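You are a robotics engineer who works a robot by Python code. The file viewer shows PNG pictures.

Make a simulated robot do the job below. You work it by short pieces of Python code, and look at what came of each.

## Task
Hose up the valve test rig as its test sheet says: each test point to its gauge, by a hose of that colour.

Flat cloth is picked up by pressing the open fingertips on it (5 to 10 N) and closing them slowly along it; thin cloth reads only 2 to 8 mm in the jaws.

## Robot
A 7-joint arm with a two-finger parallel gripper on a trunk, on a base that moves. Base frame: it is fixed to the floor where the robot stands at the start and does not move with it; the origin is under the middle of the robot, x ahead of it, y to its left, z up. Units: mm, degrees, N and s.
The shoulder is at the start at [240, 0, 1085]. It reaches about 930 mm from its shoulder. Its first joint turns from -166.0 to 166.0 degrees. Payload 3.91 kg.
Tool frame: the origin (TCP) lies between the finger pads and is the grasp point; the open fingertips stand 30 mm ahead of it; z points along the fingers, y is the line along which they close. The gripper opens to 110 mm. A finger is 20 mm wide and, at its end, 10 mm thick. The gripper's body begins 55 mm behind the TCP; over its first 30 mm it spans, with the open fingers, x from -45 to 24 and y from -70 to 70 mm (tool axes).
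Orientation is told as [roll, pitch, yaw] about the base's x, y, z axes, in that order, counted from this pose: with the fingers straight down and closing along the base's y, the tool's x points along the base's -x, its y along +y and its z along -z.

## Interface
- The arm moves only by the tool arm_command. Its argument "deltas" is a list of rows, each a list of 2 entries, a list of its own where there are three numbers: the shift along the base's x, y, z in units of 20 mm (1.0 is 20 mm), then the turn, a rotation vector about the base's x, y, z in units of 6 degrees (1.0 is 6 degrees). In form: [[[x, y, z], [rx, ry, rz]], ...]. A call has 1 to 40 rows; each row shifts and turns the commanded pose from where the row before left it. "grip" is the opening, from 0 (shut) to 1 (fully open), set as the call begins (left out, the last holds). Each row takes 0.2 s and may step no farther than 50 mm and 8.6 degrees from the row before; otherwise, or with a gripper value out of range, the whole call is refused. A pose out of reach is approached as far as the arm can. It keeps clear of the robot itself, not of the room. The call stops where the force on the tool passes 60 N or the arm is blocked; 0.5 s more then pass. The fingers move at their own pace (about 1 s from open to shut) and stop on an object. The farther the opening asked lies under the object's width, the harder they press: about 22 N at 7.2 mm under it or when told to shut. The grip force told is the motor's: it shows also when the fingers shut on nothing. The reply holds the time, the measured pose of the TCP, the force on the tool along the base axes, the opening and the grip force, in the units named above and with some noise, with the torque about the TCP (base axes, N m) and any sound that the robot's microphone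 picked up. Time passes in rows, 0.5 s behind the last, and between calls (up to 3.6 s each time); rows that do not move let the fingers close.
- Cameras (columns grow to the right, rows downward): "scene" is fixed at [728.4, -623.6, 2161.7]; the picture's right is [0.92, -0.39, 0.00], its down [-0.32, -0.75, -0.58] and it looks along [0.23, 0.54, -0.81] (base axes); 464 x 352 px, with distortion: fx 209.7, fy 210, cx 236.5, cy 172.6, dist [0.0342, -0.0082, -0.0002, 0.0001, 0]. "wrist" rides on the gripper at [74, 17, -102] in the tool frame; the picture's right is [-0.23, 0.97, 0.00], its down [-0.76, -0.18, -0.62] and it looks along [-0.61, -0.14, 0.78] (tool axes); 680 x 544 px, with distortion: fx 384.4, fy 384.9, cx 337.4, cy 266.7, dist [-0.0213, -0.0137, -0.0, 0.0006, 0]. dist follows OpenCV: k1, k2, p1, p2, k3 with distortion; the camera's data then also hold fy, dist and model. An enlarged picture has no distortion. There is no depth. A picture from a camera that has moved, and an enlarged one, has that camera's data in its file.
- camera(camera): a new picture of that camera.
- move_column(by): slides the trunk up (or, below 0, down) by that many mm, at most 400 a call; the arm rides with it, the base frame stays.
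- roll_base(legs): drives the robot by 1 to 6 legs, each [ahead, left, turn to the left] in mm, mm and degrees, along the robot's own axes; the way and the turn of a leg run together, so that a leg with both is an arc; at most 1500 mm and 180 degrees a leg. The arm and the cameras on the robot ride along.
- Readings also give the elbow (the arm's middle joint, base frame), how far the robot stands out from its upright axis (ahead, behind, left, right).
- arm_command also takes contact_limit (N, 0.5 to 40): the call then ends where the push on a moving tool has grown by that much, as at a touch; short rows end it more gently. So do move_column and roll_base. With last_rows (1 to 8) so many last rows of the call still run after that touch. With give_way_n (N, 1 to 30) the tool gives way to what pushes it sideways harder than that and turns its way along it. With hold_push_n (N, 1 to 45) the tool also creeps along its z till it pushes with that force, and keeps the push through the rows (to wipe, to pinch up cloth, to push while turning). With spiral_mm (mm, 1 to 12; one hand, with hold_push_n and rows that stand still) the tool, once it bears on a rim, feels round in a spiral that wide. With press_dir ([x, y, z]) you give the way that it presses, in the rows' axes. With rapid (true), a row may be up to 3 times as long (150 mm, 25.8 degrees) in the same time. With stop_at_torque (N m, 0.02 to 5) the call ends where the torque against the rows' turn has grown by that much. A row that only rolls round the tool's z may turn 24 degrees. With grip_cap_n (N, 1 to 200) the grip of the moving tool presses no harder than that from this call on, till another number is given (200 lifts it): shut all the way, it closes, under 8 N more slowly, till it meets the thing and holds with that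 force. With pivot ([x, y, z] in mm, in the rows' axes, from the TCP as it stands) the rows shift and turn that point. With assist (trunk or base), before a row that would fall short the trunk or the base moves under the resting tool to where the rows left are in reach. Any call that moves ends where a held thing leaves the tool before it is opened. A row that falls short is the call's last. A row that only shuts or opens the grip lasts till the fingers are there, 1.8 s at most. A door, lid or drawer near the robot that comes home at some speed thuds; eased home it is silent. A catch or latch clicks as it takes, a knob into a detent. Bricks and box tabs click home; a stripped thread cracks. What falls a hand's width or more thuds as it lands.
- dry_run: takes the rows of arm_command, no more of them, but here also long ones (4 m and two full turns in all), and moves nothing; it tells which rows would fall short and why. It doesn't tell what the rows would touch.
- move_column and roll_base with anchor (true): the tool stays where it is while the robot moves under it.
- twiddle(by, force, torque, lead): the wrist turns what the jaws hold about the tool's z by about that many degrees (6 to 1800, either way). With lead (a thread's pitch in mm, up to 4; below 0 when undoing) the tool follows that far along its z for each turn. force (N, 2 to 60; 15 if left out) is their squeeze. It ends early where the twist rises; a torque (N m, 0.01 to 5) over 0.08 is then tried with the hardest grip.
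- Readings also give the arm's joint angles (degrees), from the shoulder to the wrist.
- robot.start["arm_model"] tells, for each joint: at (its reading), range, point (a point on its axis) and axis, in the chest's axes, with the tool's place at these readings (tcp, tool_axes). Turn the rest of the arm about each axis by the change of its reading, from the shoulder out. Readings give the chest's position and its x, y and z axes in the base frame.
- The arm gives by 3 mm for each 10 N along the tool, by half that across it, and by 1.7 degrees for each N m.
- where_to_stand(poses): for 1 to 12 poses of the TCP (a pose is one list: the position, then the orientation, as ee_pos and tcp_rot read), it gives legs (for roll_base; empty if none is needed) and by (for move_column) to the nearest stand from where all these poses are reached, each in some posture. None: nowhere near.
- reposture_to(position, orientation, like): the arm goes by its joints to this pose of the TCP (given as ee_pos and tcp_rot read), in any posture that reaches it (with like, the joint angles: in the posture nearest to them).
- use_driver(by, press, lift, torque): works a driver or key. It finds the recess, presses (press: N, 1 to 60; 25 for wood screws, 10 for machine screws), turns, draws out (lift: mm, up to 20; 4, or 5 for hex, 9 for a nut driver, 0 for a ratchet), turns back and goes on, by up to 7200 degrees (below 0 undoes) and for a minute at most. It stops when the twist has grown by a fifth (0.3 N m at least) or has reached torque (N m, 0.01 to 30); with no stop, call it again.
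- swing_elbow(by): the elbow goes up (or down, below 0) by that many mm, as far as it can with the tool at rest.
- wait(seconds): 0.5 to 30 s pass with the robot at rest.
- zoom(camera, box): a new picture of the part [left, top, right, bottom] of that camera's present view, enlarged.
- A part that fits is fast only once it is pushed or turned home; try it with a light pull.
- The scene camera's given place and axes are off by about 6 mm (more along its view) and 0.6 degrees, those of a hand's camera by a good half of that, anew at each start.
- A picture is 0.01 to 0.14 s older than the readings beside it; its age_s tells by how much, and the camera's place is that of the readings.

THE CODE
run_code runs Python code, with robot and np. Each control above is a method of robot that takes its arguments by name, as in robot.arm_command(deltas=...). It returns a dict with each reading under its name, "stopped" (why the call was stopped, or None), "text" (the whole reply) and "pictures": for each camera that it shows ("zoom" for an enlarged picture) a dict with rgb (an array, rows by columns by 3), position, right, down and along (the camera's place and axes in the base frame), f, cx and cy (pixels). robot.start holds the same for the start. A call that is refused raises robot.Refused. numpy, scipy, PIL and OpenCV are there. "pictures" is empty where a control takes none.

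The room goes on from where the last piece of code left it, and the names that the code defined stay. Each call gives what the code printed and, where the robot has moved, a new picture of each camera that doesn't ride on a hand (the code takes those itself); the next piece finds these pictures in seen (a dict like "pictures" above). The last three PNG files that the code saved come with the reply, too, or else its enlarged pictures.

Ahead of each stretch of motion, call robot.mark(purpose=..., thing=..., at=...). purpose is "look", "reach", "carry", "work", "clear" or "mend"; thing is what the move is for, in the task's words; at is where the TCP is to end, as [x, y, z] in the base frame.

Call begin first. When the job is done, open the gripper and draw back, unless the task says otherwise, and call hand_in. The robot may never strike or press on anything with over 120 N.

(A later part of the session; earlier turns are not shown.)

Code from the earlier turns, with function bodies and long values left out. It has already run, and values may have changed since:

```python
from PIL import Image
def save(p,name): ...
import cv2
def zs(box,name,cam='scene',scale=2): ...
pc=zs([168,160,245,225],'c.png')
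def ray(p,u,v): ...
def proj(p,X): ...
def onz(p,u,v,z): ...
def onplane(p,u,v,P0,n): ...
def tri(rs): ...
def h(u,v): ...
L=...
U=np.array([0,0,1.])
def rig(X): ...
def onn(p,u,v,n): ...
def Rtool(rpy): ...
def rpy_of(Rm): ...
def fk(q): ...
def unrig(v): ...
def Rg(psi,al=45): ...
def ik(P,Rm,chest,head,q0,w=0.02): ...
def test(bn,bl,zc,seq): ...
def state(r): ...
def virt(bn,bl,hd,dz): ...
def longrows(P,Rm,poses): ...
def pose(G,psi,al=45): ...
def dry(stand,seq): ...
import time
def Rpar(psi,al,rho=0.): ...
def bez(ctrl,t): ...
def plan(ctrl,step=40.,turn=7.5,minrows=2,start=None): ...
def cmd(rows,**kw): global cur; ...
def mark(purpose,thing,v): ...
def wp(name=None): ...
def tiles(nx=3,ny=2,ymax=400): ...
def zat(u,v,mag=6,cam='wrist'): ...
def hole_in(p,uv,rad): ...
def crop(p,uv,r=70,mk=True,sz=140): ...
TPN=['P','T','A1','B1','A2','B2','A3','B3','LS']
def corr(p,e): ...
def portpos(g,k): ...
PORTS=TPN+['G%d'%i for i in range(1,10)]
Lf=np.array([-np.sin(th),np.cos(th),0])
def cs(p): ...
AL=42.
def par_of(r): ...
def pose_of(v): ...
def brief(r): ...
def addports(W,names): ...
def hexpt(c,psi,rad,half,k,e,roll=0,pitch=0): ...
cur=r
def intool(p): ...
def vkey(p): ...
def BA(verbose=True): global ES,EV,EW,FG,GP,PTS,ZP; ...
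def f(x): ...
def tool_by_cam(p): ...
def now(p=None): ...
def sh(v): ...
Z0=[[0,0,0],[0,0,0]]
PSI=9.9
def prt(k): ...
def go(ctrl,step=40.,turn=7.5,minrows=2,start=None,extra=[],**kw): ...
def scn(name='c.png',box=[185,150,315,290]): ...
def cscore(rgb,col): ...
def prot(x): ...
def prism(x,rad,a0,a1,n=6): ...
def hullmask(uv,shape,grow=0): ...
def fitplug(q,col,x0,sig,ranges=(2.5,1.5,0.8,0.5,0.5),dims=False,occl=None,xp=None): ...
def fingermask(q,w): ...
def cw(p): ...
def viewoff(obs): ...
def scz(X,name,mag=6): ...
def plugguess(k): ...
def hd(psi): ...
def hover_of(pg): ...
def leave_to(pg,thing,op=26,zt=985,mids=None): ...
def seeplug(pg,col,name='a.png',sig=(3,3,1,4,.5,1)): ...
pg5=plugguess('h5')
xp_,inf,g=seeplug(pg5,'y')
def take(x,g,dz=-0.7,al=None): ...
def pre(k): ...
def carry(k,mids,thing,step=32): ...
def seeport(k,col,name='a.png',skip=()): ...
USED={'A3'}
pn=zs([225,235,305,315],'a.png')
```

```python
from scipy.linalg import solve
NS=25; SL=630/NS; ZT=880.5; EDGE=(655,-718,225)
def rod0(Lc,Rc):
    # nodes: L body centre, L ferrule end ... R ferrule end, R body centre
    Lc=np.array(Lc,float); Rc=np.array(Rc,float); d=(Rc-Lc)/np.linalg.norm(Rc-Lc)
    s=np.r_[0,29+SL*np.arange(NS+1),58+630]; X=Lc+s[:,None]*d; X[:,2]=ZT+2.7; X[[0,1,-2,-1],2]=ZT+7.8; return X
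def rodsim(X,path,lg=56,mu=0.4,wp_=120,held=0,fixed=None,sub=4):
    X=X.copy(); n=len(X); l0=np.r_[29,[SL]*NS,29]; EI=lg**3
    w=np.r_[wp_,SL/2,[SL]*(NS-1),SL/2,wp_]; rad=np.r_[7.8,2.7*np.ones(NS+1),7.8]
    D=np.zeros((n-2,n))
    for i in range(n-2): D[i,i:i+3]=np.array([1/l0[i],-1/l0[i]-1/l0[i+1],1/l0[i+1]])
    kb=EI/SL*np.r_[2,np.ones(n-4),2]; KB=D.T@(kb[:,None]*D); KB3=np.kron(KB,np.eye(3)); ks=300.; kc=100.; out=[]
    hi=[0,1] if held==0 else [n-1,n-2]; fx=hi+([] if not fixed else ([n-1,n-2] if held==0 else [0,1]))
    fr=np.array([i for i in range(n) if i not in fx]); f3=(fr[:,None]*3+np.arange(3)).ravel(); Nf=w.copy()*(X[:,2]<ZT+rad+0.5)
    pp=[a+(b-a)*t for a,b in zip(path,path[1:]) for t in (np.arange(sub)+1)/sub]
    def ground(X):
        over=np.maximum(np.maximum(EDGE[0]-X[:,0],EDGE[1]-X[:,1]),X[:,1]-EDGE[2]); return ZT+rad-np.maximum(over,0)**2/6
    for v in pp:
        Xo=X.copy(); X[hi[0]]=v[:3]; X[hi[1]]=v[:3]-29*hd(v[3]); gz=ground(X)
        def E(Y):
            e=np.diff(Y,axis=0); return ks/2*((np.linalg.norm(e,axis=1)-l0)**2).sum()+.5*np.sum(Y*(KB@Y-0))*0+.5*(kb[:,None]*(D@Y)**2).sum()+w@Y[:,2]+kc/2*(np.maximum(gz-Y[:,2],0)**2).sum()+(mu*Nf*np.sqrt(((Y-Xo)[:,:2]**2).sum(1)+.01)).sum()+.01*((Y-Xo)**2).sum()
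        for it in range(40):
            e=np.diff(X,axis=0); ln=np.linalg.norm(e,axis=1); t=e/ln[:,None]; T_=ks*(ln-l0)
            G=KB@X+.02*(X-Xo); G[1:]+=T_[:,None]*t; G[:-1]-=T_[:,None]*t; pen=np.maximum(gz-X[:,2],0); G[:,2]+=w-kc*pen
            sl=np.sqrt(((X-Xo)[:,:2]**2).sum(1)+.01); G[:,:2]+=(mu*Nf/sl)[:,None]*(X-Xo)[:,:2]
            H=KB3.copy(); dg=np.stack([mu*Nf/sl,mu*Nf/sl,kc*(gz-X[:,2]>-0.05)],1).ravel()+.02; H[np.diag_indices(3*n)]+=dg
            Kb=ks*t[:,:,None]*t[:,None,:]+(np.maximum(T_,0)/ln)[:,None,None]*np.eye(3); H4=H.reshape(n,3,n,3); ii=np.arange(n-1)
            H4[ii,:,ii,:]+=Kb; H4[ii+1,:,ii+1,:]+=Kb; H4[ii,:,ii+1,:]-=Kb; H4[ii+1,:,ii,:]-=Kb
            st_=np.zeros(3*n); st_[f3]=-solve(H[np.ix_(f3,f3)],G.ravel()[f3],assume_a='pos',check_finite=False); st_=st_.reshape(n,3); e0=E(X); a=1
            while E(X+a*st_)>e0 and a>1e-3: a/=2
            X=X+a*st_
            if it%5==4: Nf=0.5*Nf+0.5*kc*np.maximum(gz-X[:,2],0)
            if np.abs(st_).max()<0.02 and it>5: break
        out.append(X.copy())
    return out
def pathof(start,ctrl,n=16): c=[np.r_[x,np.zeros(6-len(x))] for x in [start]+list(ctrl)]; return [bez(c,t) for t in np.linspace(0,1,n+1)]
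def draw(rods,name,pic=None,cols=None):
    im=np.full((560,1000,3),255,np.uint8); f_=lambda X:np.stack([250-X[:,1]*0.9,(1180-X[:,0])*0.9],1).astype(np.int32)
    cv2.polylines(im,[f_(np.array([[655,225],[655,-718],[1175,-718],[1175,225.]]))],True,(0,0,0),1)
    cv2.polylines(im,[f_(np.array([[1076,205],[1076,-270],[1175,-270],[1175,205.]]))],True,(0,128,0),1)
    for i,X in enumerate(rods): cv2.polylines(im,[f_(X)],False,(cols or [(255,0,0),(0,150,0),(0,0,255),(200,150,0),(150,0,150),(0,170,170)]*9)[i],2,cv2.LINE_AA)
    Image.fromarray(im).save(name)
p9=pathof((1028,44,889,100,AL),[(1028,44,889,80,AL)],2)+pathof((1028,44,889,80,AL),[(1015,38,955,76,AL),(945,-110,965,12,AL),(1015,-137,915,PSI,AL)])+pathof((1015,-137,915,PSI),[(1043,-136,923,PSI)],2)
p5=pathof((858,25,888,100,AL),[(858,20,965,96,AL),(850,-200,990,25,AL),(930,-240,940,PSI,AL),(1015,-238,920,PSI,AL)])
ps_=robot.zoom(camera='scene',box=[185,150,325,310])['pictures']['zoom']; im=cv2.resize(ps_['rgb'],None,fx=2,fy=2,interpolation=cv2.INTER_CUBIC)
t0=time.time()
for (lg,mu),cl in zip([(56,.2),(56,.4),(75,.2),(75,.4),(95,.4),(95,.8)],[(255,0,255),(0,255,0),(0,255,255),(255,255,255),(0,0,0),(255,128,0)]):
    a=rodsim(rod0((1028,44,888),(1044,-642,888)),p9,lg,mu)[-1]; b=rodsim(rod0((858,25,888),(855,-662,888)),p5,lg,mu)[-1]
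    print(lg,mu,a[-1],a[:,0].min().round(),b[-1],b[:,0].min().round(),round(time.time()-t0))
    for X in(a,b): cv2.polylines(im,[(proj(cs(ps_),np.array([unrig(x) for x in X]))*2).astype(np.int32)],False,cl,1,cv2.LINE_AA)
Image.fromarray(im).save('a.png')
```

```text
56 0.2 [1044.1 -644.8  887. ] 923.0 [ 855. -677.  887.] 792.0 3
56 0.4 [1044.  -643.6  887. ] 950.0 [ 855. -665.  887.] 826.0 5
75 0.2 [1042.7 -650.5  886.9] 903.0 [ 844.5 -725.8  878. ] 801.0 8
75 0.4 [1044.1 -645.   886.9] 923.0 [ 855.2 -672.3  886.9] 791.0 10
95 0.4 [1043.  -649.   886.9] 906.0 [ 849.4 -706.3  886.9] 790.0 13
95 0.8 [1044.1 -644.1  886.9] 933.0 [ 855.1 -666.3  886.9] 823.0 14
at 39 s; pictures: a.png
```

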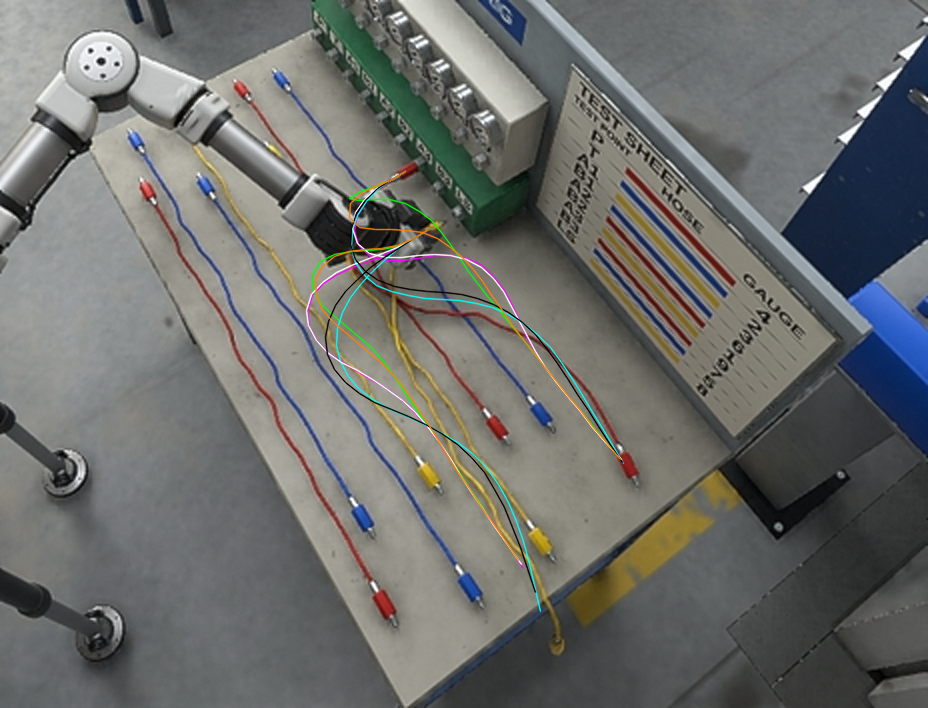

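```python
im=cv2.resize(ps_['rgb'],None,fx=2,fy=2,interpolation=cv2.INTER_CUBIC); SIM={}
for par,cl in zip([(85,.2,120),(100,.3,120),(120,.4,120),(70,.1,120),(90,.3,40),(75,.25,30)],[(255,0,255),(0,255,0),(0,255,255),(255,255,255),(0,0,0),(255,128,0)]):
    a=rodsim(rod0((1028,44,888),(1044,-642,888)),p9,*par)[-1]; b=rodsim(rod0((858,25,888),(855,-662,888)),p5,*par)[-1]; SIM[par]=b
    print(par,a[-1],a[:,0].min().round(),b[-1],b[:,0].min().round())
    for X in(a,b): cv2.polylines(im,[(proj(cs(ps_),np.array([unrig(x) for x in X]))*2).astype(np.int32)],False,cl,1,cv2.LINE_AA)
Image.fromarray(im).save('a.png')
```

```text
(85, 0.2, 120) [1044.1 -652.2  886.9] 895.0 [ 859.6 -747.6  876.7] 795.0
(100, 0.3, 120) [1044.9 -651.2  886.9] 895.0 [ 869.6 -746.3  878.1] 790.0
(120, 0.4, 120) [1053.1 -654.9  886.8] 893.0 [ 884.4 -746.4  879. ] 782.0
(70, 0.1, 120) [1045.1 -656.6  886.9] 895.0 [ 878.  -748.8  849.4] 789.0
(90, 0.3, 40) [1042.  -655.6  887.7] 903.0 [ 854.8 -744.9  881.2] 801.0
(75, 0.25, 30) [1039.  -653.6  887.8] 910.0 [ 832.3 -727.5  881.2] 805.0
at 39 s; pictures: a.png
```

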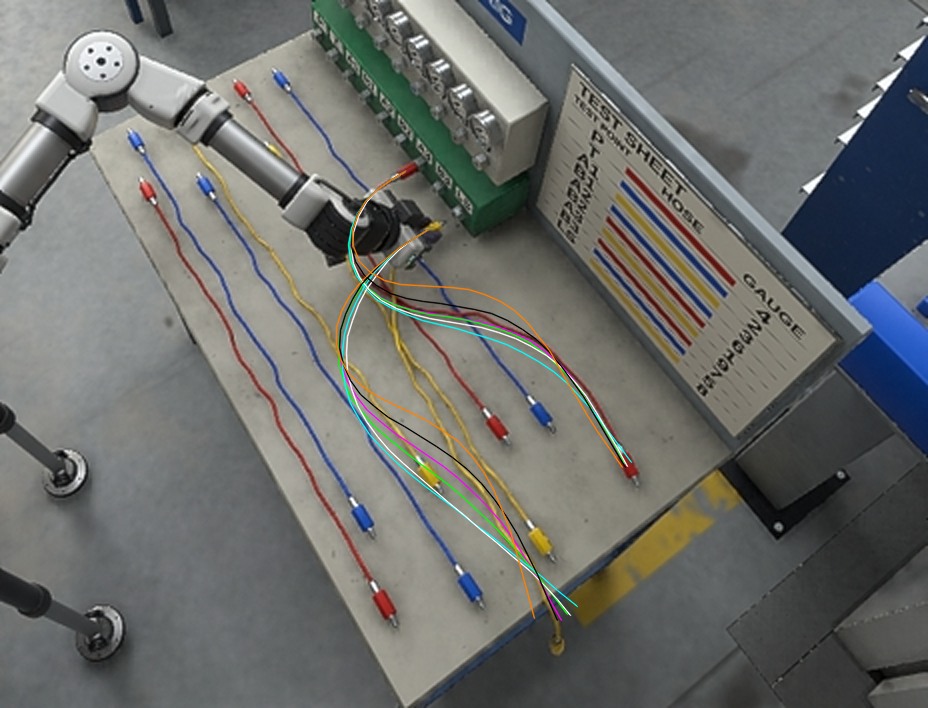

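```python
end=(1015,-240,920,PSI,AL); s0=(858,25,888,100,AL)
C={'turn first':[[(858,20,930,90),(880,10,945,0),(900,-20,945,-10)],[(900,-150,950,-15),(930,-240,945,0),end]],
 'over-turn':[[(858,20,930,90),(880,10,945,-20),(900,-20,945,-50)],[(900,-150,950,-50),(930,-240,945,-20),end]],
 'near rig':[[(858,20,930,90),(950,10,950,20),(1000,-20,955,0)],[(1000,-150,965,-10),(990,-240,950,0),end]],
 'near rig over':[[(858,20,930,90),(950,10,950,0),(1000,-20,955,-40)],[(1000,-150,965,-40),(990,-240,950,-20),end]],
 'front':[[(858,20,930,90),(800,10,945,20),(770,-30,945,0)],[(760,-200,950,0),(850,-240,945,0),end]],
 'high':[[(858,20,1000,90),(860,0,1100,30),(880,-100,1150,0)],[(900,-300,1150,0),(950,-280,1000,0),end]]}
rods=[]
for nm,segs in C.items():
    p=[]; st=s0
    for sg in segs: p+=pathof(st,sg,10); st=sg[-1]
    p+=pathof(end,[(1043,-240,923,PSI)],1)
    o=[rodsim(rod0((858,25,888),(855,-662,888)),p,*par,sub=3)[-1] for par in[(85,.2,120),(100,.2,120)]]
    print(nm,o[0][-1],o[0][:,0].min().round(),o[1][-1]); rods.append(o[0])
draw(rods,'a.png')
```

```text
turn first [ 862.1 -612.7  886.9] 726.0 [ 864.5 -601.   886.8]
over-turn [ 855.1 -556.4  886.9] 713.0 [ 847.2 -531.9  886.8]
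near rig [ 858.7 -614.1  886.9] 743.0 [ 862.6 -610.9  886.8]
near rig over [ 854.8 -554.6  886.9] 729.0 [ 849.6 -535.6  886.8]
front [ 878.7 -619.7  886.9] 720.0 [ 879.6 -607.1  886.8]
high [ 859.6 -576.2  886.9] 723.0 [ 864.6 -579.3  886.8]
at 39 s; pictures: a.png
```

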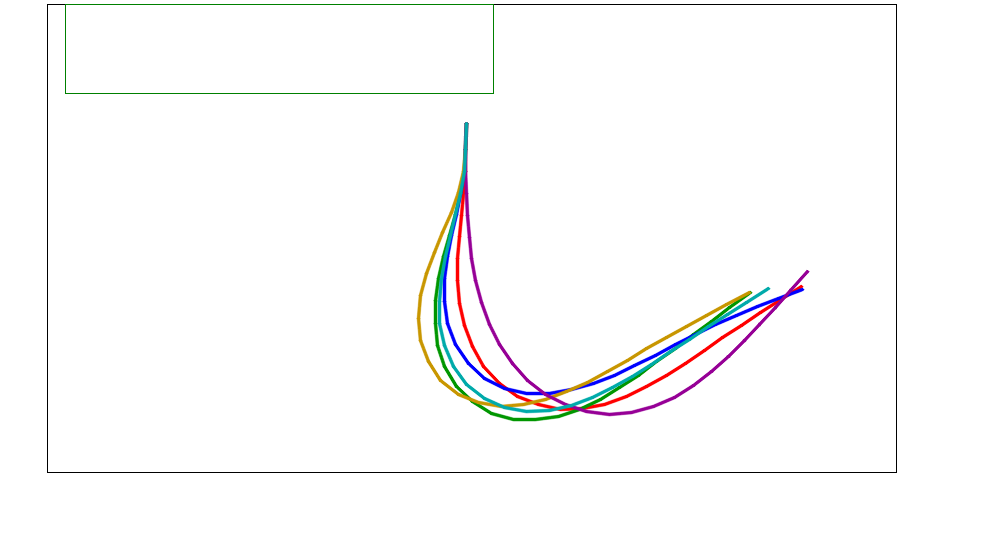

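```python
mark('mend','yellow hose: draw its far plug back on the table',(985,-40,962,5,AL))
go([(975,-238,975,PSI,AL),(975,-150,975,8,AL),(985,-40,962,5,AL)],step=16)
pn=scn('a.png',[185,150,325,310])
```

```text
t 43.0 G [984.  -37.7 961.2   5.4  42.2   0.1] F [-0.2 -0.6 -0.5] w 16.5 21.8 J [-74. 106. 104. 113. 119.  44. 117.] el [ 566.  194. 1240.] stop None
at 43 s; pictures: scene, a.png
```

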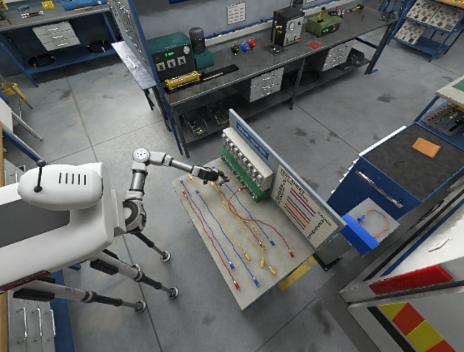

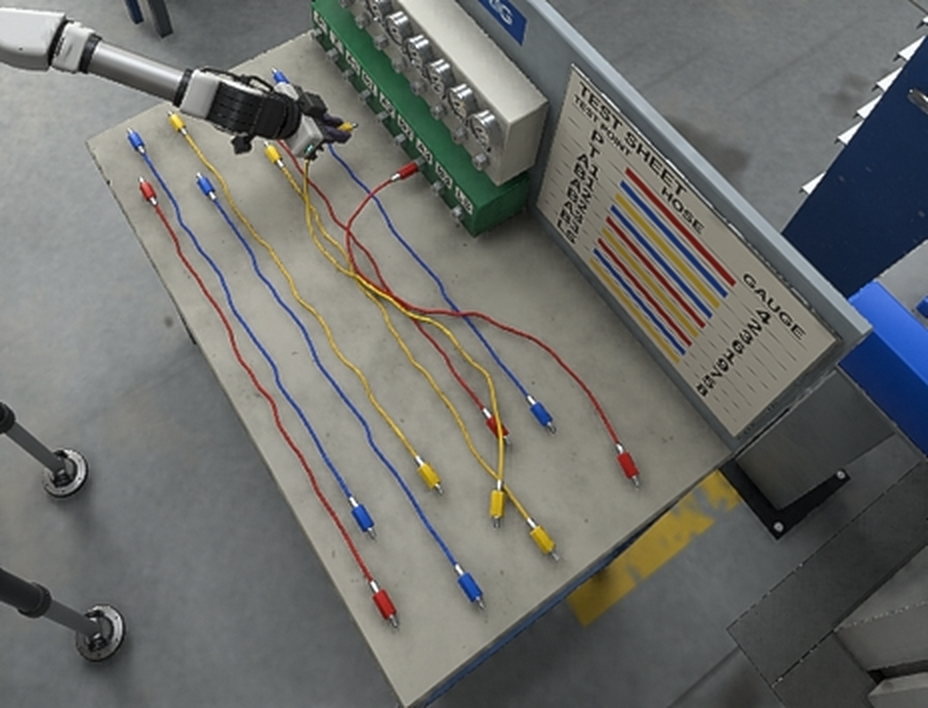

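```python
g=now()
pts=[(305,170,935),(304,200,905),(312,230,890),(335,255,886),(360,280,890),(385,298,890),(410,316,892),(440,331,890),(465,355,890),(490,385,895),(499,420,900),(500,460,891),(499,483,888)]
P_=np.array([g[:3]-29*hd(g[3])]+[rig(onz(cs(pn),*h(u,v),z)) for u,v,z in pts]); s_=np.r_[0,np.cumsum(np.linalg.norm(np.diff(P_,axis=0),axis=1))]; print(s_[-1],P_[-1],rig(onz(cs(pn),*h(497,505),888)))
Xn=np.stack([np.interp(np.linspace(0,s_[-1],NS+1),s_,P_[:,i]) for i in range(3)],1); Xn=np.vstack([g[:3],Xn,rig(onz(cs(pn),*h(497,505),888))])
rods=[Xn]
for nm,sg in {'direct':[(985,-150,962,0),(985,-240,945,5),end],'over':[(985,-100,962,-25),(975,-240,955,-25),end],'front':[(900,-80,962,-10),(880,-240,955,-5),end]}.items():
    p=pathof(g,sg,14)+pathof(end,[(1043,-240,923,PSI)],1)
    o=[rodsim(Xn,p,*par,sub=3)[-1] for par in[(85,.2,120),(100,.2,120),(85,.2,50)]]
    print(nm,[x[-1] for x in o],o[0][:,0].min().round()); rods.append(o[0])
draw(rods,'a.png')
```

```text
637.7972749935456 [ 890.3 -578.5  888. ] [ 871.6 -598.7  888. ]
direct [array([ 929.6, -662.9,  886.9]), array([ 937.4, -669.5,  886.8]), array([ 982.4, -655.6,  887.6])] 781.0
over [array([ 920.7, -649.1,  886.9]), array([ 922.4, -647.2,  886.8]), array([ 975.4, -640.4,  887.6])] 774.0
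front [array([ 945.9, -668.8,  886.9]), array([ 948.3, -660.4,  886.8]), array([1003. , -650.6,  887.6])] 781.0
at 43 s; pictures: a.png
```

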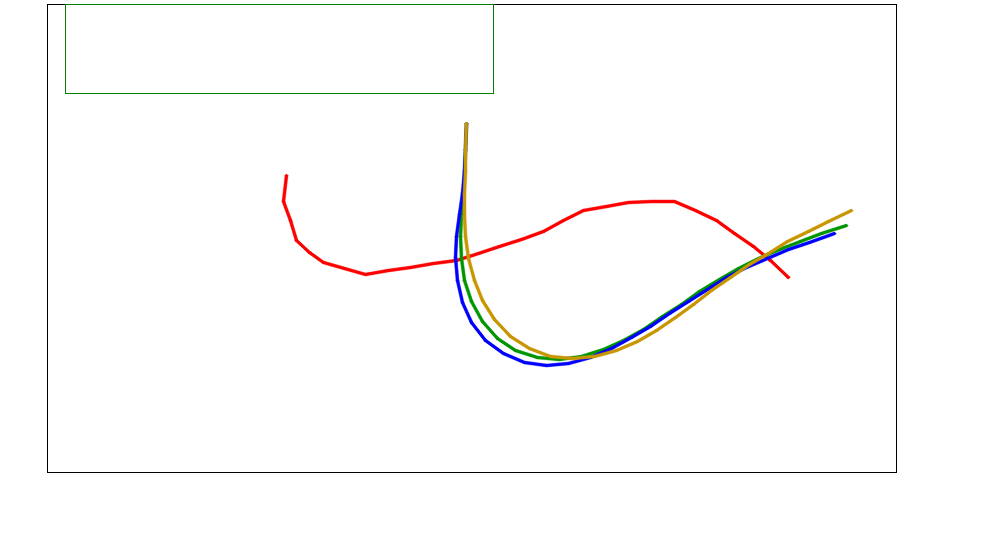

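```python
carry('LS',[(985,-100,962,-25,AL),(975,-240,955,-25,AL)],'yellow hose to test point LS',step=22)
m=seeport('LS','y'); pn=scn('b.png',[185,150,325,310])
```

```text
t 46.3 G [1014.8 -238.3  919.1    9.6   41.8   -0.2] F [ 0.7  0.6 -1.3] w 16.5 21.9 J [-44.  99. 106. 103. 128.  62.  95.] el [ 698.   69. 1198.] stop None
in hand [-0.9  0.4  2.2] [10.2 -0.2  0. ] {'n': 66, 'good': 66, 'rms': 0.04, 'cost': np.float64(1.15)} holes ['B3'] off [-0.2 -0.2 -1.2] res 0.011292417806382167 
  hole-tip [15.1 -1.2  2. ]
at 46 s; pictures: scene, a.png, b.png
```

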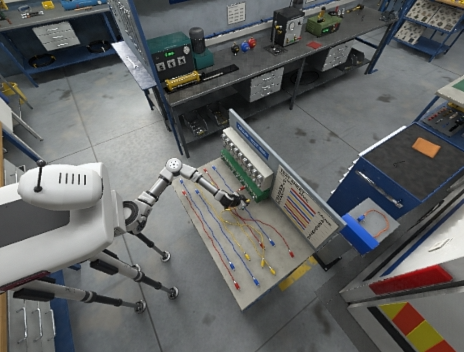

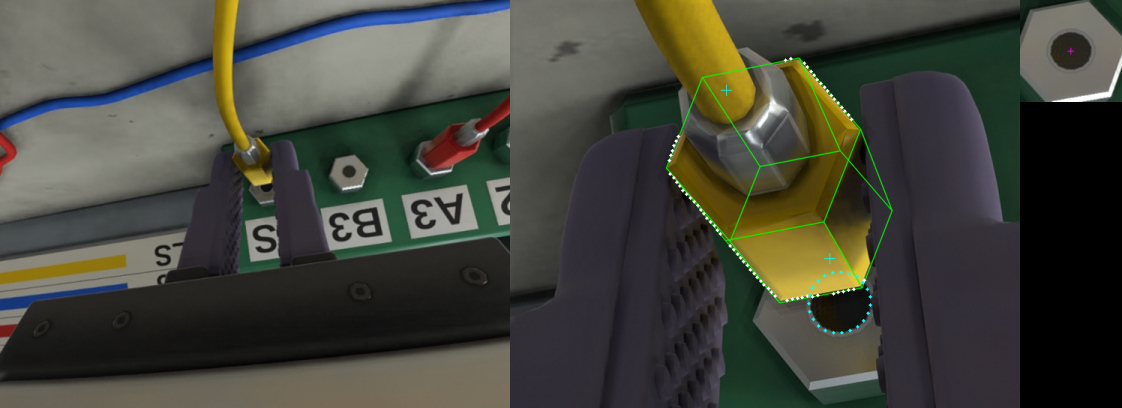

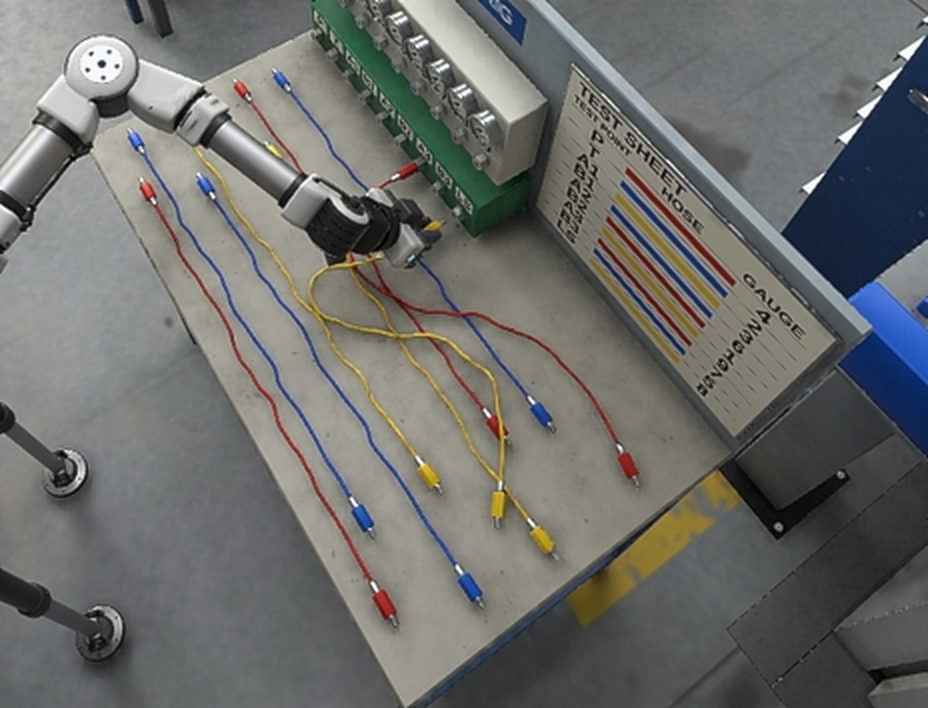

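```python
def insert(k,m,thing,fmax=9):
    g=m['g']; dl=m['hole']-m['tip']; x=m['x']
    if abs(dl[1])>8 or abs(dl[2])>14 or not 8<dl[0]<24 or m['inf']['good']<35: raise RuntimeError('check the fit')
    dpsi=PSI-x[3] if abs(PSI-x[3])>1.5 else 0; dal=-x[4] if abs(x[4])>1.5 else 0
    arm=m['tip']-g[:3]; Rd=Rpar(g[3]+dpsi,g[4]+dal,g[5])@Rpar(*g[3:]).T; dl=dl-(rig(Rd@unrig(arm))-arm)
    e0=np.array([dl[0]-3,dl[1],dl[2],dpsi,dal,0])
    mark('work','push the '+thing+' home',g+e0+[14.3,0,0,0,0,0])
    rows,vs=plan([g+e0*[0.4,1,1,1,1,0],g+e0],step=5,start=g)
    rows+=[sh((2,0,0))]*5+[sh((1.3,0,0))]*8
    r=cmd(rows,contact_limit=fmax); g2=now(); depth=g2[0]-g[0]-dl[0]; snap='snap' in r['text'] or 'click' in r['text']
    print('   depth',round(depth,1),'lateral',(g2-g)[1:3]-dl[1:],'snap',snap)
    if not r['stopped'] or depth<8.5: raise RuntimeError('not home')
    r=cmd([sh((-0.8,0,0))]*6,contact_limit=3.5); g3=now(); print('   pull moved',round(g3[0]-g2[0],1))
    if not r['stopped'] or g2[0]-g3[0]>2.8: raise RuntimeError('did not hold')
    USED.add(k); return snap
_b=brief
def brief(r):
    s=r['stopped']; s=None if s is None else s.split(';')[0].replace('the force on the tool changed by as much as was asked','touch')
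    print('t',r['time_s'],'G',par_of(r),'F',rig(r['force']),'w',r['width'],'J',np.round(r['joint angles']).astype(int),s or '',*[l for l in r['text'].split('\n') if l.startswith('heard') or 'short' in l or 'left the' in l])
insert('LS',m,'yellow plug at test point LS')
```

```text
t 50.1 G [1043.1 -238.9  920.8    9.9   41.7    0.1] F [-1.8  3.6  0.1] w 16.5 J [-42  99 106  97 126  60  99] stopped in row 17: touch heard: snap
   depth 12.8 lateral [1.1 1.8] snap True
t 51.4 G [1043.1 -238.9  920.8    9.8   41.7    0. ] F [1.6 2.5 1.1] w 16.5 J [-42  99 106  97 126  60  99] stopped in row 4: touch
   pull moved -0.0
at 51 s; pictures: scene
```

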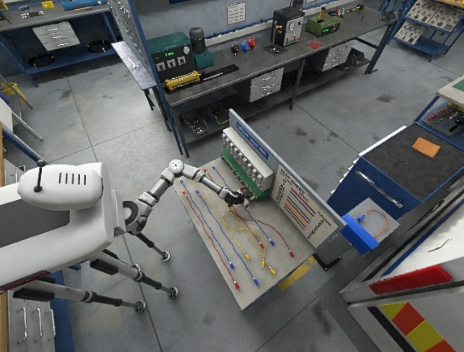

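```python
pg3=plugguess('h3')
leave_to(pg3,('yellow plug in test point LS','blue hose for B3'),op=28)
xp_,inf,g=seeplug(pg3,'b')
pn=scn('b.png',[185,150,325,310])
def simcarry(k,port,mids,x):
    Rc=rig(PTS[k+'Rt'])+[0,29,0]; e=pre(port)
    p=pathof(np.r_[x[:4],AL,0],list(mids)+[e],20)+pathof(e,[e+[28,0,5,0,0,0]],1)
    o=[rodsim(rod0(x[:3],Rc),p,*par,sub=3) for par in[(85,.2,120),(75,.3,120)]]
    print(k,port,'R',Rc,'->',[a[-1][-1] for a in o],'min l',min(b[-1,1] for b in o[0]).round(),'min n',min(b[:,0].min() for b in o[0]).round(),o[0][-1][:,0].min().round()); return o[0][-1]
for mids in ([(775,30,960,90,AL),(850,40,965,-10,AL),(960,-120,965,-25,AL),(975,-188,945,0,AL)],[(775,30,965,85,AL),(880,0,965,0,AL),(960,-188,965,0,AL)]):
    simcarry('h3','B3',mids,xp_)
```

```text
t 52.4 G [1042.2 -241.   921.4    9.8   41.7    0. ] F [ 0.5 -0.1 -0.6] w 27.9 J [-41  99 106  97 126  60  99] 
t 55.9 G [772.1  18.1 922.6  99.5  42.1  -0.5] F [-0.2  0.4 -0.9] w 27.9 J [-63 108 109 125 101 104  20] 
plug [774.9  33.5 888.5 100.8   0.2   0.1] guess [775.2  33.1 888.6  99.6] {'n': 113, 'good': 113, 'rms': 0.04, 'cost': np.float64(1.53)}
h3 B3 R [ 785.8 -656.3  888.6] -> [array([ 786.1, -645.7,  886.9]), array([ 785.7, -651. ,  886.9])] min l -654.0 min n 748.0 751.0
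h3 B3 R [ 785.8 -656.3  888.6] -> [array([ 786.3, -656.4,  886.9]), array([ 785.8, -655. ,  886.9])] min l -656.0 min n 748.0 753.0
at 56 s; pictures: scene, a.png, b.png
```

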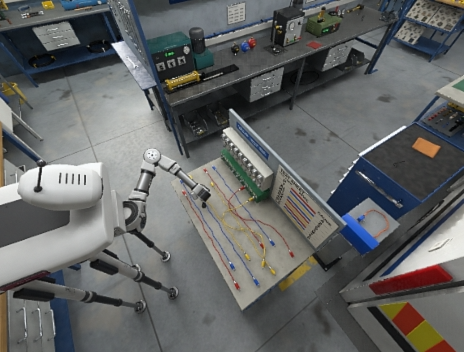

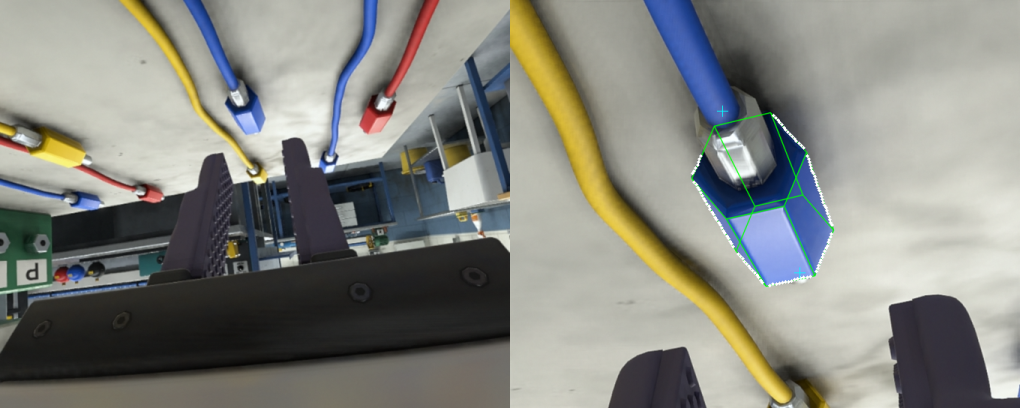

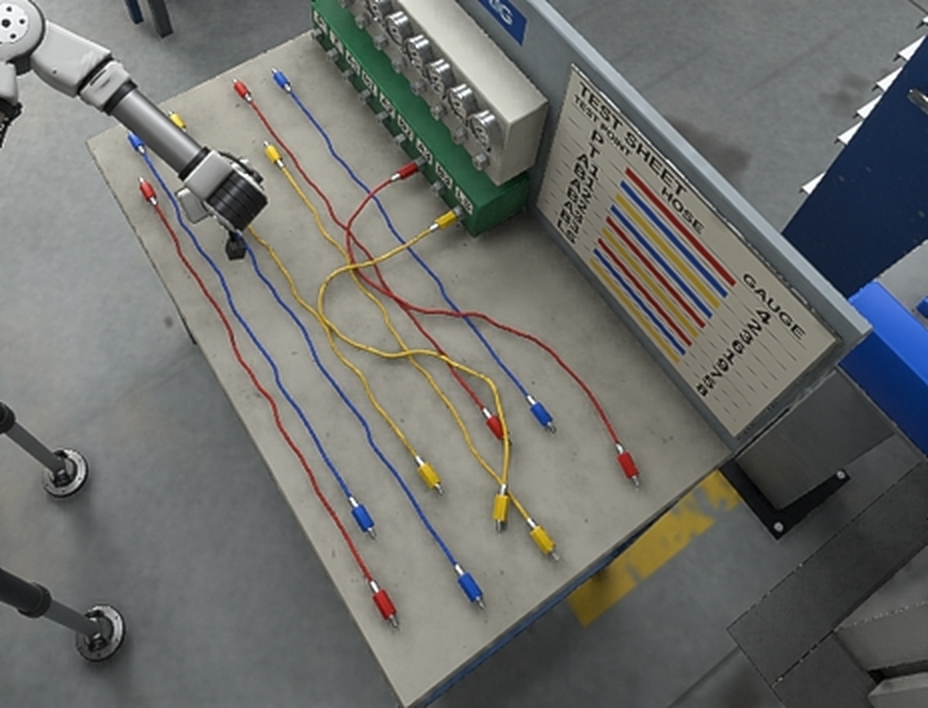

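```python
W=cw(wp()); print([rig(onz(W,u,v,883.5)) for u,v in[(250,105),(263,137),(287,171)]])
def take(x,g,dz=-0.7,al=None,op=None):
    tg=np.r_[x[:3]+[0,0,dz]+0.5*hd(x[3]),x[3],al or AL,0]
    rows,vs=plan([tg+[0,0,20,0,0,0],tg],step=7,start=g)
    r=cmd(rows,contact_limit=4,**({} if op is None else {'grip':op/110})); g1=now(); print('   down',g1-tg)
    if r['stopped'] and g1[2]-tg[2]>2.5: raise RuntimeError('touched early')
    r=cmd([Z0],grip=0)
    if not 14<r['width']<18.6: raise RuntimeError('width %s'%r['width'])
    return r
take(xp_,g,op=24)
carry('B3',[(775,30,960,90,AL),(850,40,970,-10,AL),(950,-120,970,-20,AL),(970,-188,950,3,AL)],'blue hose to test point B3')
m=seeport('B3','b'); pn=scn('b.png',[185,150,325,310])
```

```text
[array([795.8,  -1.1, 883.5]), array([799.5,  21. , 883.5]), array([800.4,  56.3, 883.5])]
t 58.0 G [775.1  34.3 886.9 101.1  42.    0.2] F [-0.8 -0.7  0.1] w 23.9 J [-63 105 114 122 104 101  20] 
   down [ 1.8 -1.9 -0.9  0.2  0.1  0.3]
t 58.8 G [776.   33.6 886.6 101.1  42.    0.2] F [ 0.6 -0.   0.4] w 16.7 J [-63 105 114 123 104 101  20] 
t 63.7 G [1015.2 -188.3  919.6    9.5   41.6    0. ] F [ 0.9 -0.1 -0.3] w 16.7 J [-50 100 106 105 128  58  98] 
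in hand [-1.2  0.2  1.1] [ 8.5 -0.2 59.2] {'n': 64, 'good': 64, 'rms': 0.06, 'cost': np.float64(3.56)} holes ['B2'] off [-0.5  0.6 -0.9] res 0.008325233706312687 
  hole-tip [15.6  2.4  3.9]
at 64 s; pictures: scene, a.png, b.png
```

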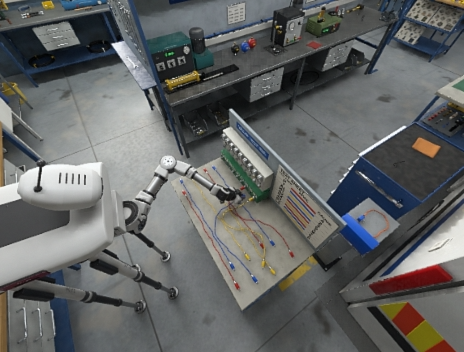

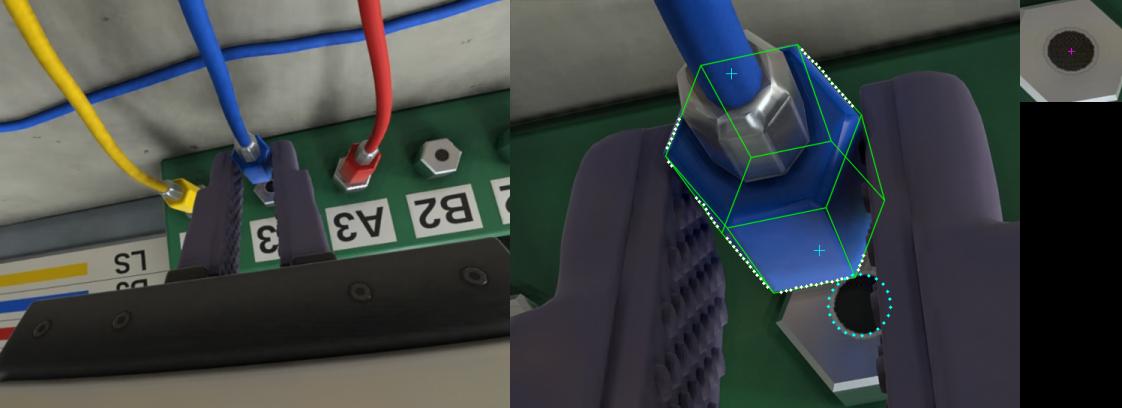

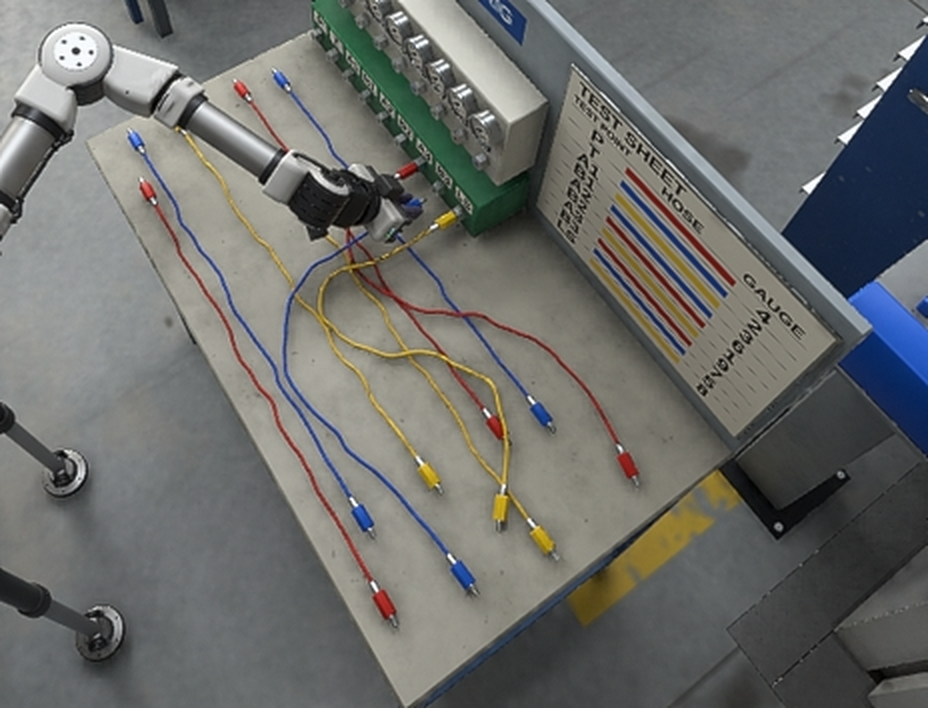

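```python
insert('B3',m,'blue plug at test point B3')
pg6=plugguess('h6')
leave_to(pg6,('blue plug in test point B3','yellow hose for B2'),op=26)
xp_,inf,g=seeplug(pg6,'y')
mids6=[(893,22,960,90,AL),(930,15,965,10,AL),(975,-84,950,3,AL)]
simcarry('h6','B2',mids6,xp_);
```

```text
t 67.9 G [1044.3 -185.8  922.2   10.    41.6   -0.1] F [-0.8  0.2 -0.6] w 16.7 J [-48 100 106  99 126  56 102] stopped in row 17: touch heard: snap
   depth 14.4 lateral [-1.2  0.8] snap True
t 69.1 G [1044.3 -185.8  922.2   10.    41.6   -0.1] F [ 2.6 -1.4 -1.7] w 16.7 J [-48 100 106  99 126  56 102] stopped in row 4: touch
   pull moved 0.0
t 70.0 G [1044.2 -185.4  922.3   10.    42.     0.4] F [ 0.3  0.2 -0.6] w 25.7 J [-48 100 107  99 126  56 102] 
t 73.3 G [892.2  13.2 922.3  97.8  42.2   0.1] F [-0.8  0.  -0.2] w 25.7 J [-52 106 111 102 103 101  35] 
plug [894.   26.1 888.   99.8  -0.    0.1] guess [893.3  25.3 888.6  97.7] {'n': 112, 'good': 112, 'rms': 0.04, 'cost': np.float64(1.89)}
h6 B2 R [ 891.2 -663.6  888.7] -> [array([ 891.1, -655. ,  886.9]), array([ 891.2, -659. ,  886.9])] min l -662.0 min n 858.0 865.0
at 73 s; pictures: scene, a.png
```

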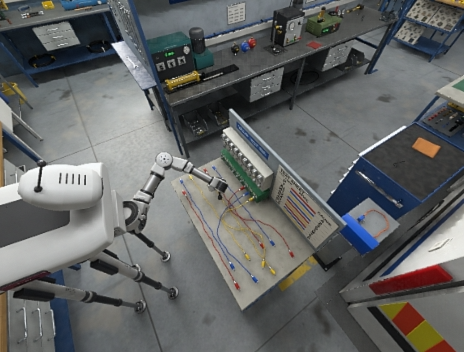

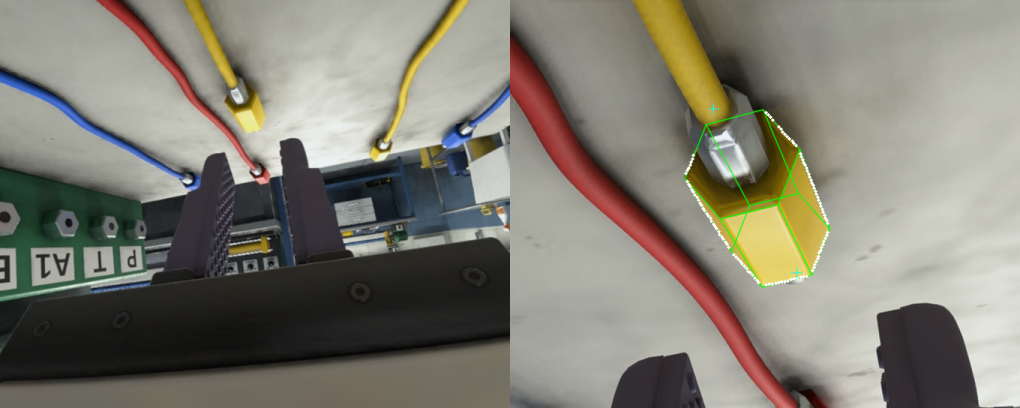

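```python
x_=xp_.copy(); x_[0]-=1.2
take(x_,g)
carry('B2',mids6,'yellow hose to test point B2')
m=seeport('B2','y')
```

```text
t 75.5 G [892.9  27.6 887.2  99.9  42.   -0.2] F [-0.5  0.2  0.6] w 25.7 J [-52 103 114 100 105  99  34] 
   down [-0.1 -0.8  1.   0.1  0.  -0.3]
t 76.2 G [893.   27.7 887.4  99.8  41.5   0. ] F [ 0.  -0.9  0.6] w 16.4 J [-53 102 114 100 105  99  34] 
t 80.0 G [1016.1  -83.1  915.9    9.9   42.2    0.2] F [-0.1 -0.2 -1. ] w 16.4 J [-62 102 109 107 127  49 104] 
in hand [-3.2  0.3  0.7] [10.7  0.8 -0.5] {'n': 75, 'good': 75, 'rms': 0.05, 'cost': np.float64(2.72)} holes ['B1', 'A2'] off [ 0.   0.7 -0.5] res 0.03932793499998511 
  hole-tip [18.4  0.7  5. ]
at 80 s; pictures: scene, a.png
```

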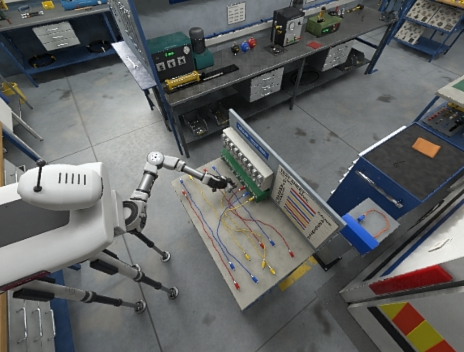

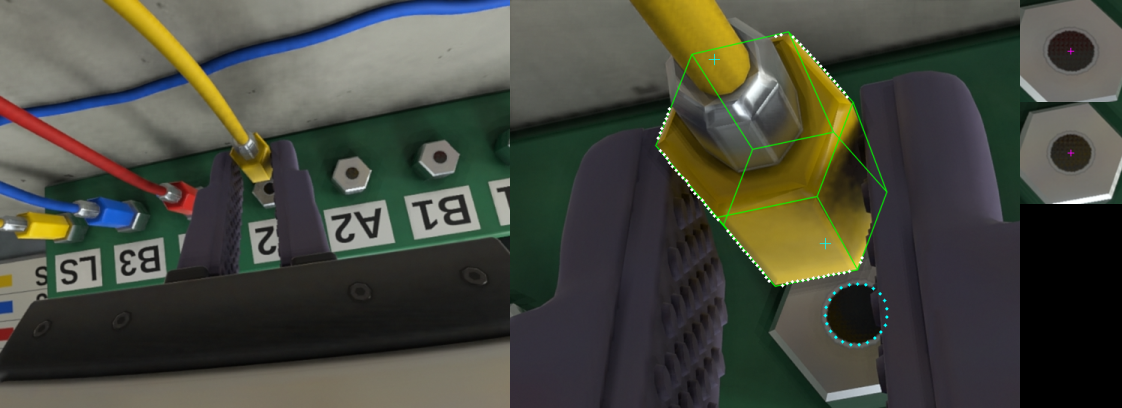

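```python
insert('B2',m,'yellow plug at test point B2')
def take(x,g,dz=-1.0,al=None,op=None,back=1.0):
    tg=np.r_[x[:3]+[0,0,dz]-back*hd(x[3]),x[3],al or AL,0]
    rows,vs=plan([tg+[0,0,20,0,0,0],tg],step=7,start=g)
    r=cmd(rows,contact_limit=4,**({} if op is None else {'grip':op/110})); g1=now(); print('   down',g1-tg)
    if r['stopped'] and g1[2]-tg[2]>2.8: raise RuntimeError('touched early')
    r=cmd([Z0],grip=0)
    if not 14<r['width']<18.6: raise RuntimeError('width %s'%r['width'])
    return r
pg7=plugguess('h7')
leave_to(pg7,('yellow plug in test point B2','red hose for A2'),op=28)
xp_,inf,g=seeplug(pg7,'r')
mids7=[(912,165,960,90,AL),(930,140,965,0,AL),(950,20,965,-10,AL),(975,-32,945,5,AL)]
simcarry('h7','A2',mids7,xp_); pn=scn('b.png',[185,150,325,310])
```

```text
t 84.3 G [1046.8  -82.7  923.2    9.9   41.9    0.2] F [-2.8  4.4  1. ] w 16.4 J [-59 102 109 100 123  47 109] stopped in row 19: touch heard: snap
   depth 13.1 lateral [1.1 1.4] snap True
t 85.5 G [1046.8  -82.7  923.2    9.9   42.2    0.2] F [ 0.5  3.  -0.6] w 16.4 J [-59 102 109 101 124  47 109] stopped in row 3: touch
   pull moved -0.9
t 86.3 G [1046.   -84.7  922.5    9.8   42.6   -0.1] F [-0.7 -0.3 -0.6] w 27.7 J [-59 102 109 101 124  47 108] 
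t 89.5 G [912.8 153.2 923.2 100.1  41.7  -0.5] F [-0.8  0.6  0.7] w 27.7 J [-64 103 111  94 111  95  50] 
plug [911.8 168.7 887.3 101.6   0.1   0.3] guess [912.5 167.6 888.6 100. ] {'n': 113, 'good': 113, 'rms': 0.05, 'cost': np.float64(2.98)}
h7 A2 R [ 932.3 -520.   888.6] -> [array([ 934.3, -523. ,  886.9]), array([ 932.1, -520.3,  886.9])] min l -523.0 min n 814.0 824.0
at 89 s; pictures: scene, a.png, b.png
```

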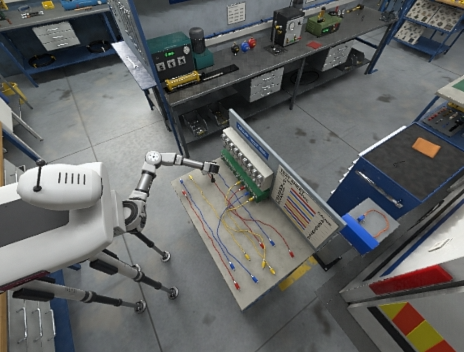

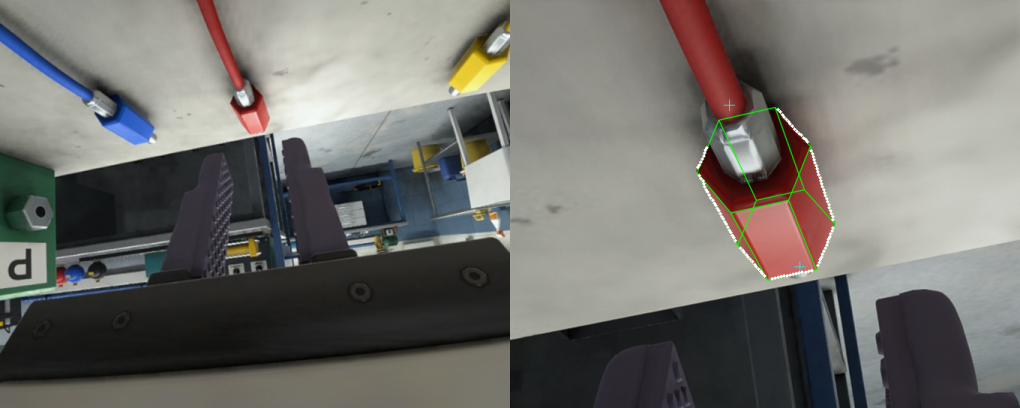

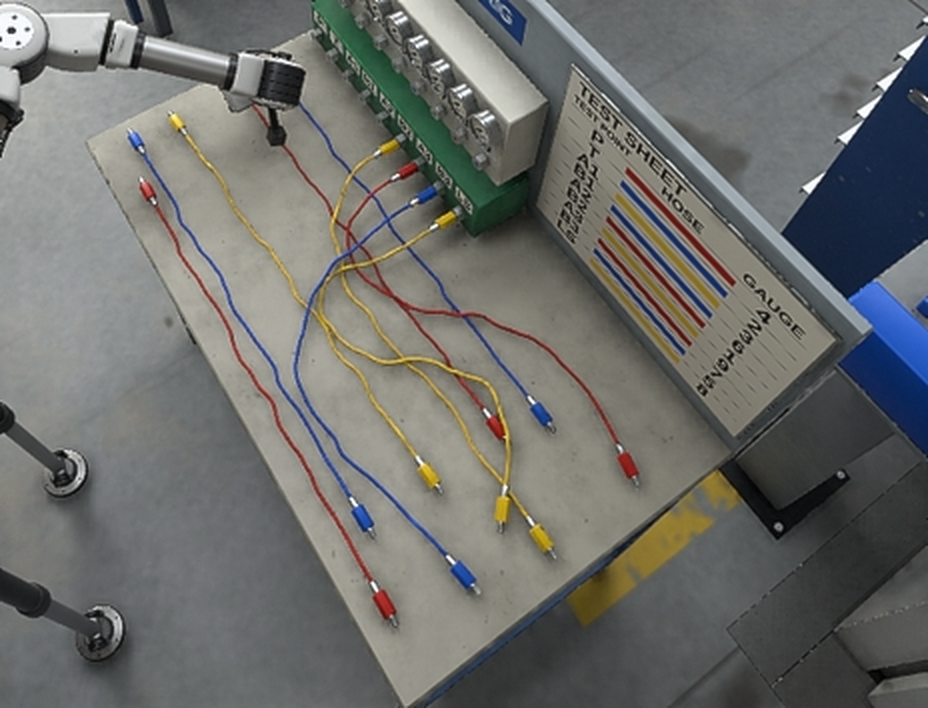

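```python
def seeport(k,col,name='a.png',skip=()):
    W=wp(); g=now(W); q=cw(zat(335,222,mag=5)); best=None
    for dz,ro in[(0,0),(1.5,0),(-1.5,0),(0,30),(1.5,30),(0,15),(0,-15)]:
        x,inf=fitplug(q,col,[g[0]-0.5,g[1]+0.2,g[2]+dz,g[3],0,ro],[3,0.5,2,0.7,5,15],occl=fingermask(q,cur['width']))
        if best is None or inf['good']-0.5*inf['cost']>best[1]['good']-0.5*best[1]['cost']: best=(x,inf)
    x,inf=best; obs=[]; cr=[]
    row=TPN if k in TPN else PORTS[9:]
    for kk in row:
        if kk in USED or kk in skip: continue
        X=portpos(GP,kk); u=proj(cw(W),X)[0]; dist=np.linalg.norm(X-W['position'])
        if not(25<u[0]<655 and 20<u[1]<330) or 232<u[0]<425: continue
        p=zat(*u,mag=float(np.clip(dist/60,2,6))); q2=proj(cw(p),X)[0]
        try: c,e,lh=hole_in(p,q2,3.6*p['f']/dist)
        except Exception as ex: continue
        dia=max(e)*np.dot(X-p['position'],p['along'])/p['f']
        if 7.2<dia<9.6 and min(e)/max(e)>0.7: obs.append((kk,'w',p,c)); cr.append(crop(p,c,sz=102))
    d,rs=viewoff(obs) if obs else (np.zeros(3),[])
    tip=x[:3]+29*rig(prot(x)[:,0]); hole=prt(k)+d
    print('in hand',x[:3]-g[:3],x[3:6],{k:round(float(v),2) for k,v in inf.items() if k!='im'},'holes',[o[0] for o in obs],'off',d,'res',round(np.abs(rs).max(),2) if len(rs) else None,'\n  hole-tip',hole-tip)
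    im=inf['im']; an=np.linspace(0,2*np.pi,24)
    for u in proj(q,unrig(hole)+4*(np.cos(an)[:,None]*Lf+np.sin(an)[:,None]*U)): cv2.circle(im,(int(u[0]),int(u[1])),2,(0,255,255),-1)
    col_=np.vstack((cr+[np.zeros((102,102,3),np.uint8)]*4)[:4])
    Image.fromarray(np.hstack([cv2.resize(W['rgb'],(510,408),interpolation=cv2.INTER_AREA),cv2.resize(im,(510,408),interpolation=cv2.INTER_AREA),col_])).save(name)
    return dict(x=x,g=g,hole=hole+[0,0.5,0],tip=tip,obs=obs,inf=inf,rs=rs,q=q)
take(xp_,g)
carry('A2',mids7,'red hose to test point A2')
m=seeport('A2','r')
```

```text
t 91.7 G [911.5 169.5 888.  101.6  42.1  -0. ] F [0.1 0.4 0.1] w 27.7 J [-64 100 114  91 113  93  49] 
   down [-1.5  0.4  1.  -0.   0.1 -0. ]
t 92.5 G [911.5 169.5 888.1 101.6  42.1  -0. ] F [-0.5 -0.1  0.4] w 16.5 J [-64 100 114  91 113  93  49] 
t 96.9 G [1016.4  -31.1  918.3    9.7   41.8   -0.1] F [ 1.2 -0.1 -0.4] w 16.5 J [-68 102 108 106 124  44 112] 
in hand [-1.9  0.3  1.9] [10.2 -0.4 -0.3] {'n': 68.0, 'good': 66.0, 'rms': 0.07, 'cost': 2.6} holes ['A1', 'B1'] off [-0.1  0.8 -1.1] res 0.05 
  hole-tip [16.3  0.7  3.5]
at 97 s; pictures: scene, a.png
```

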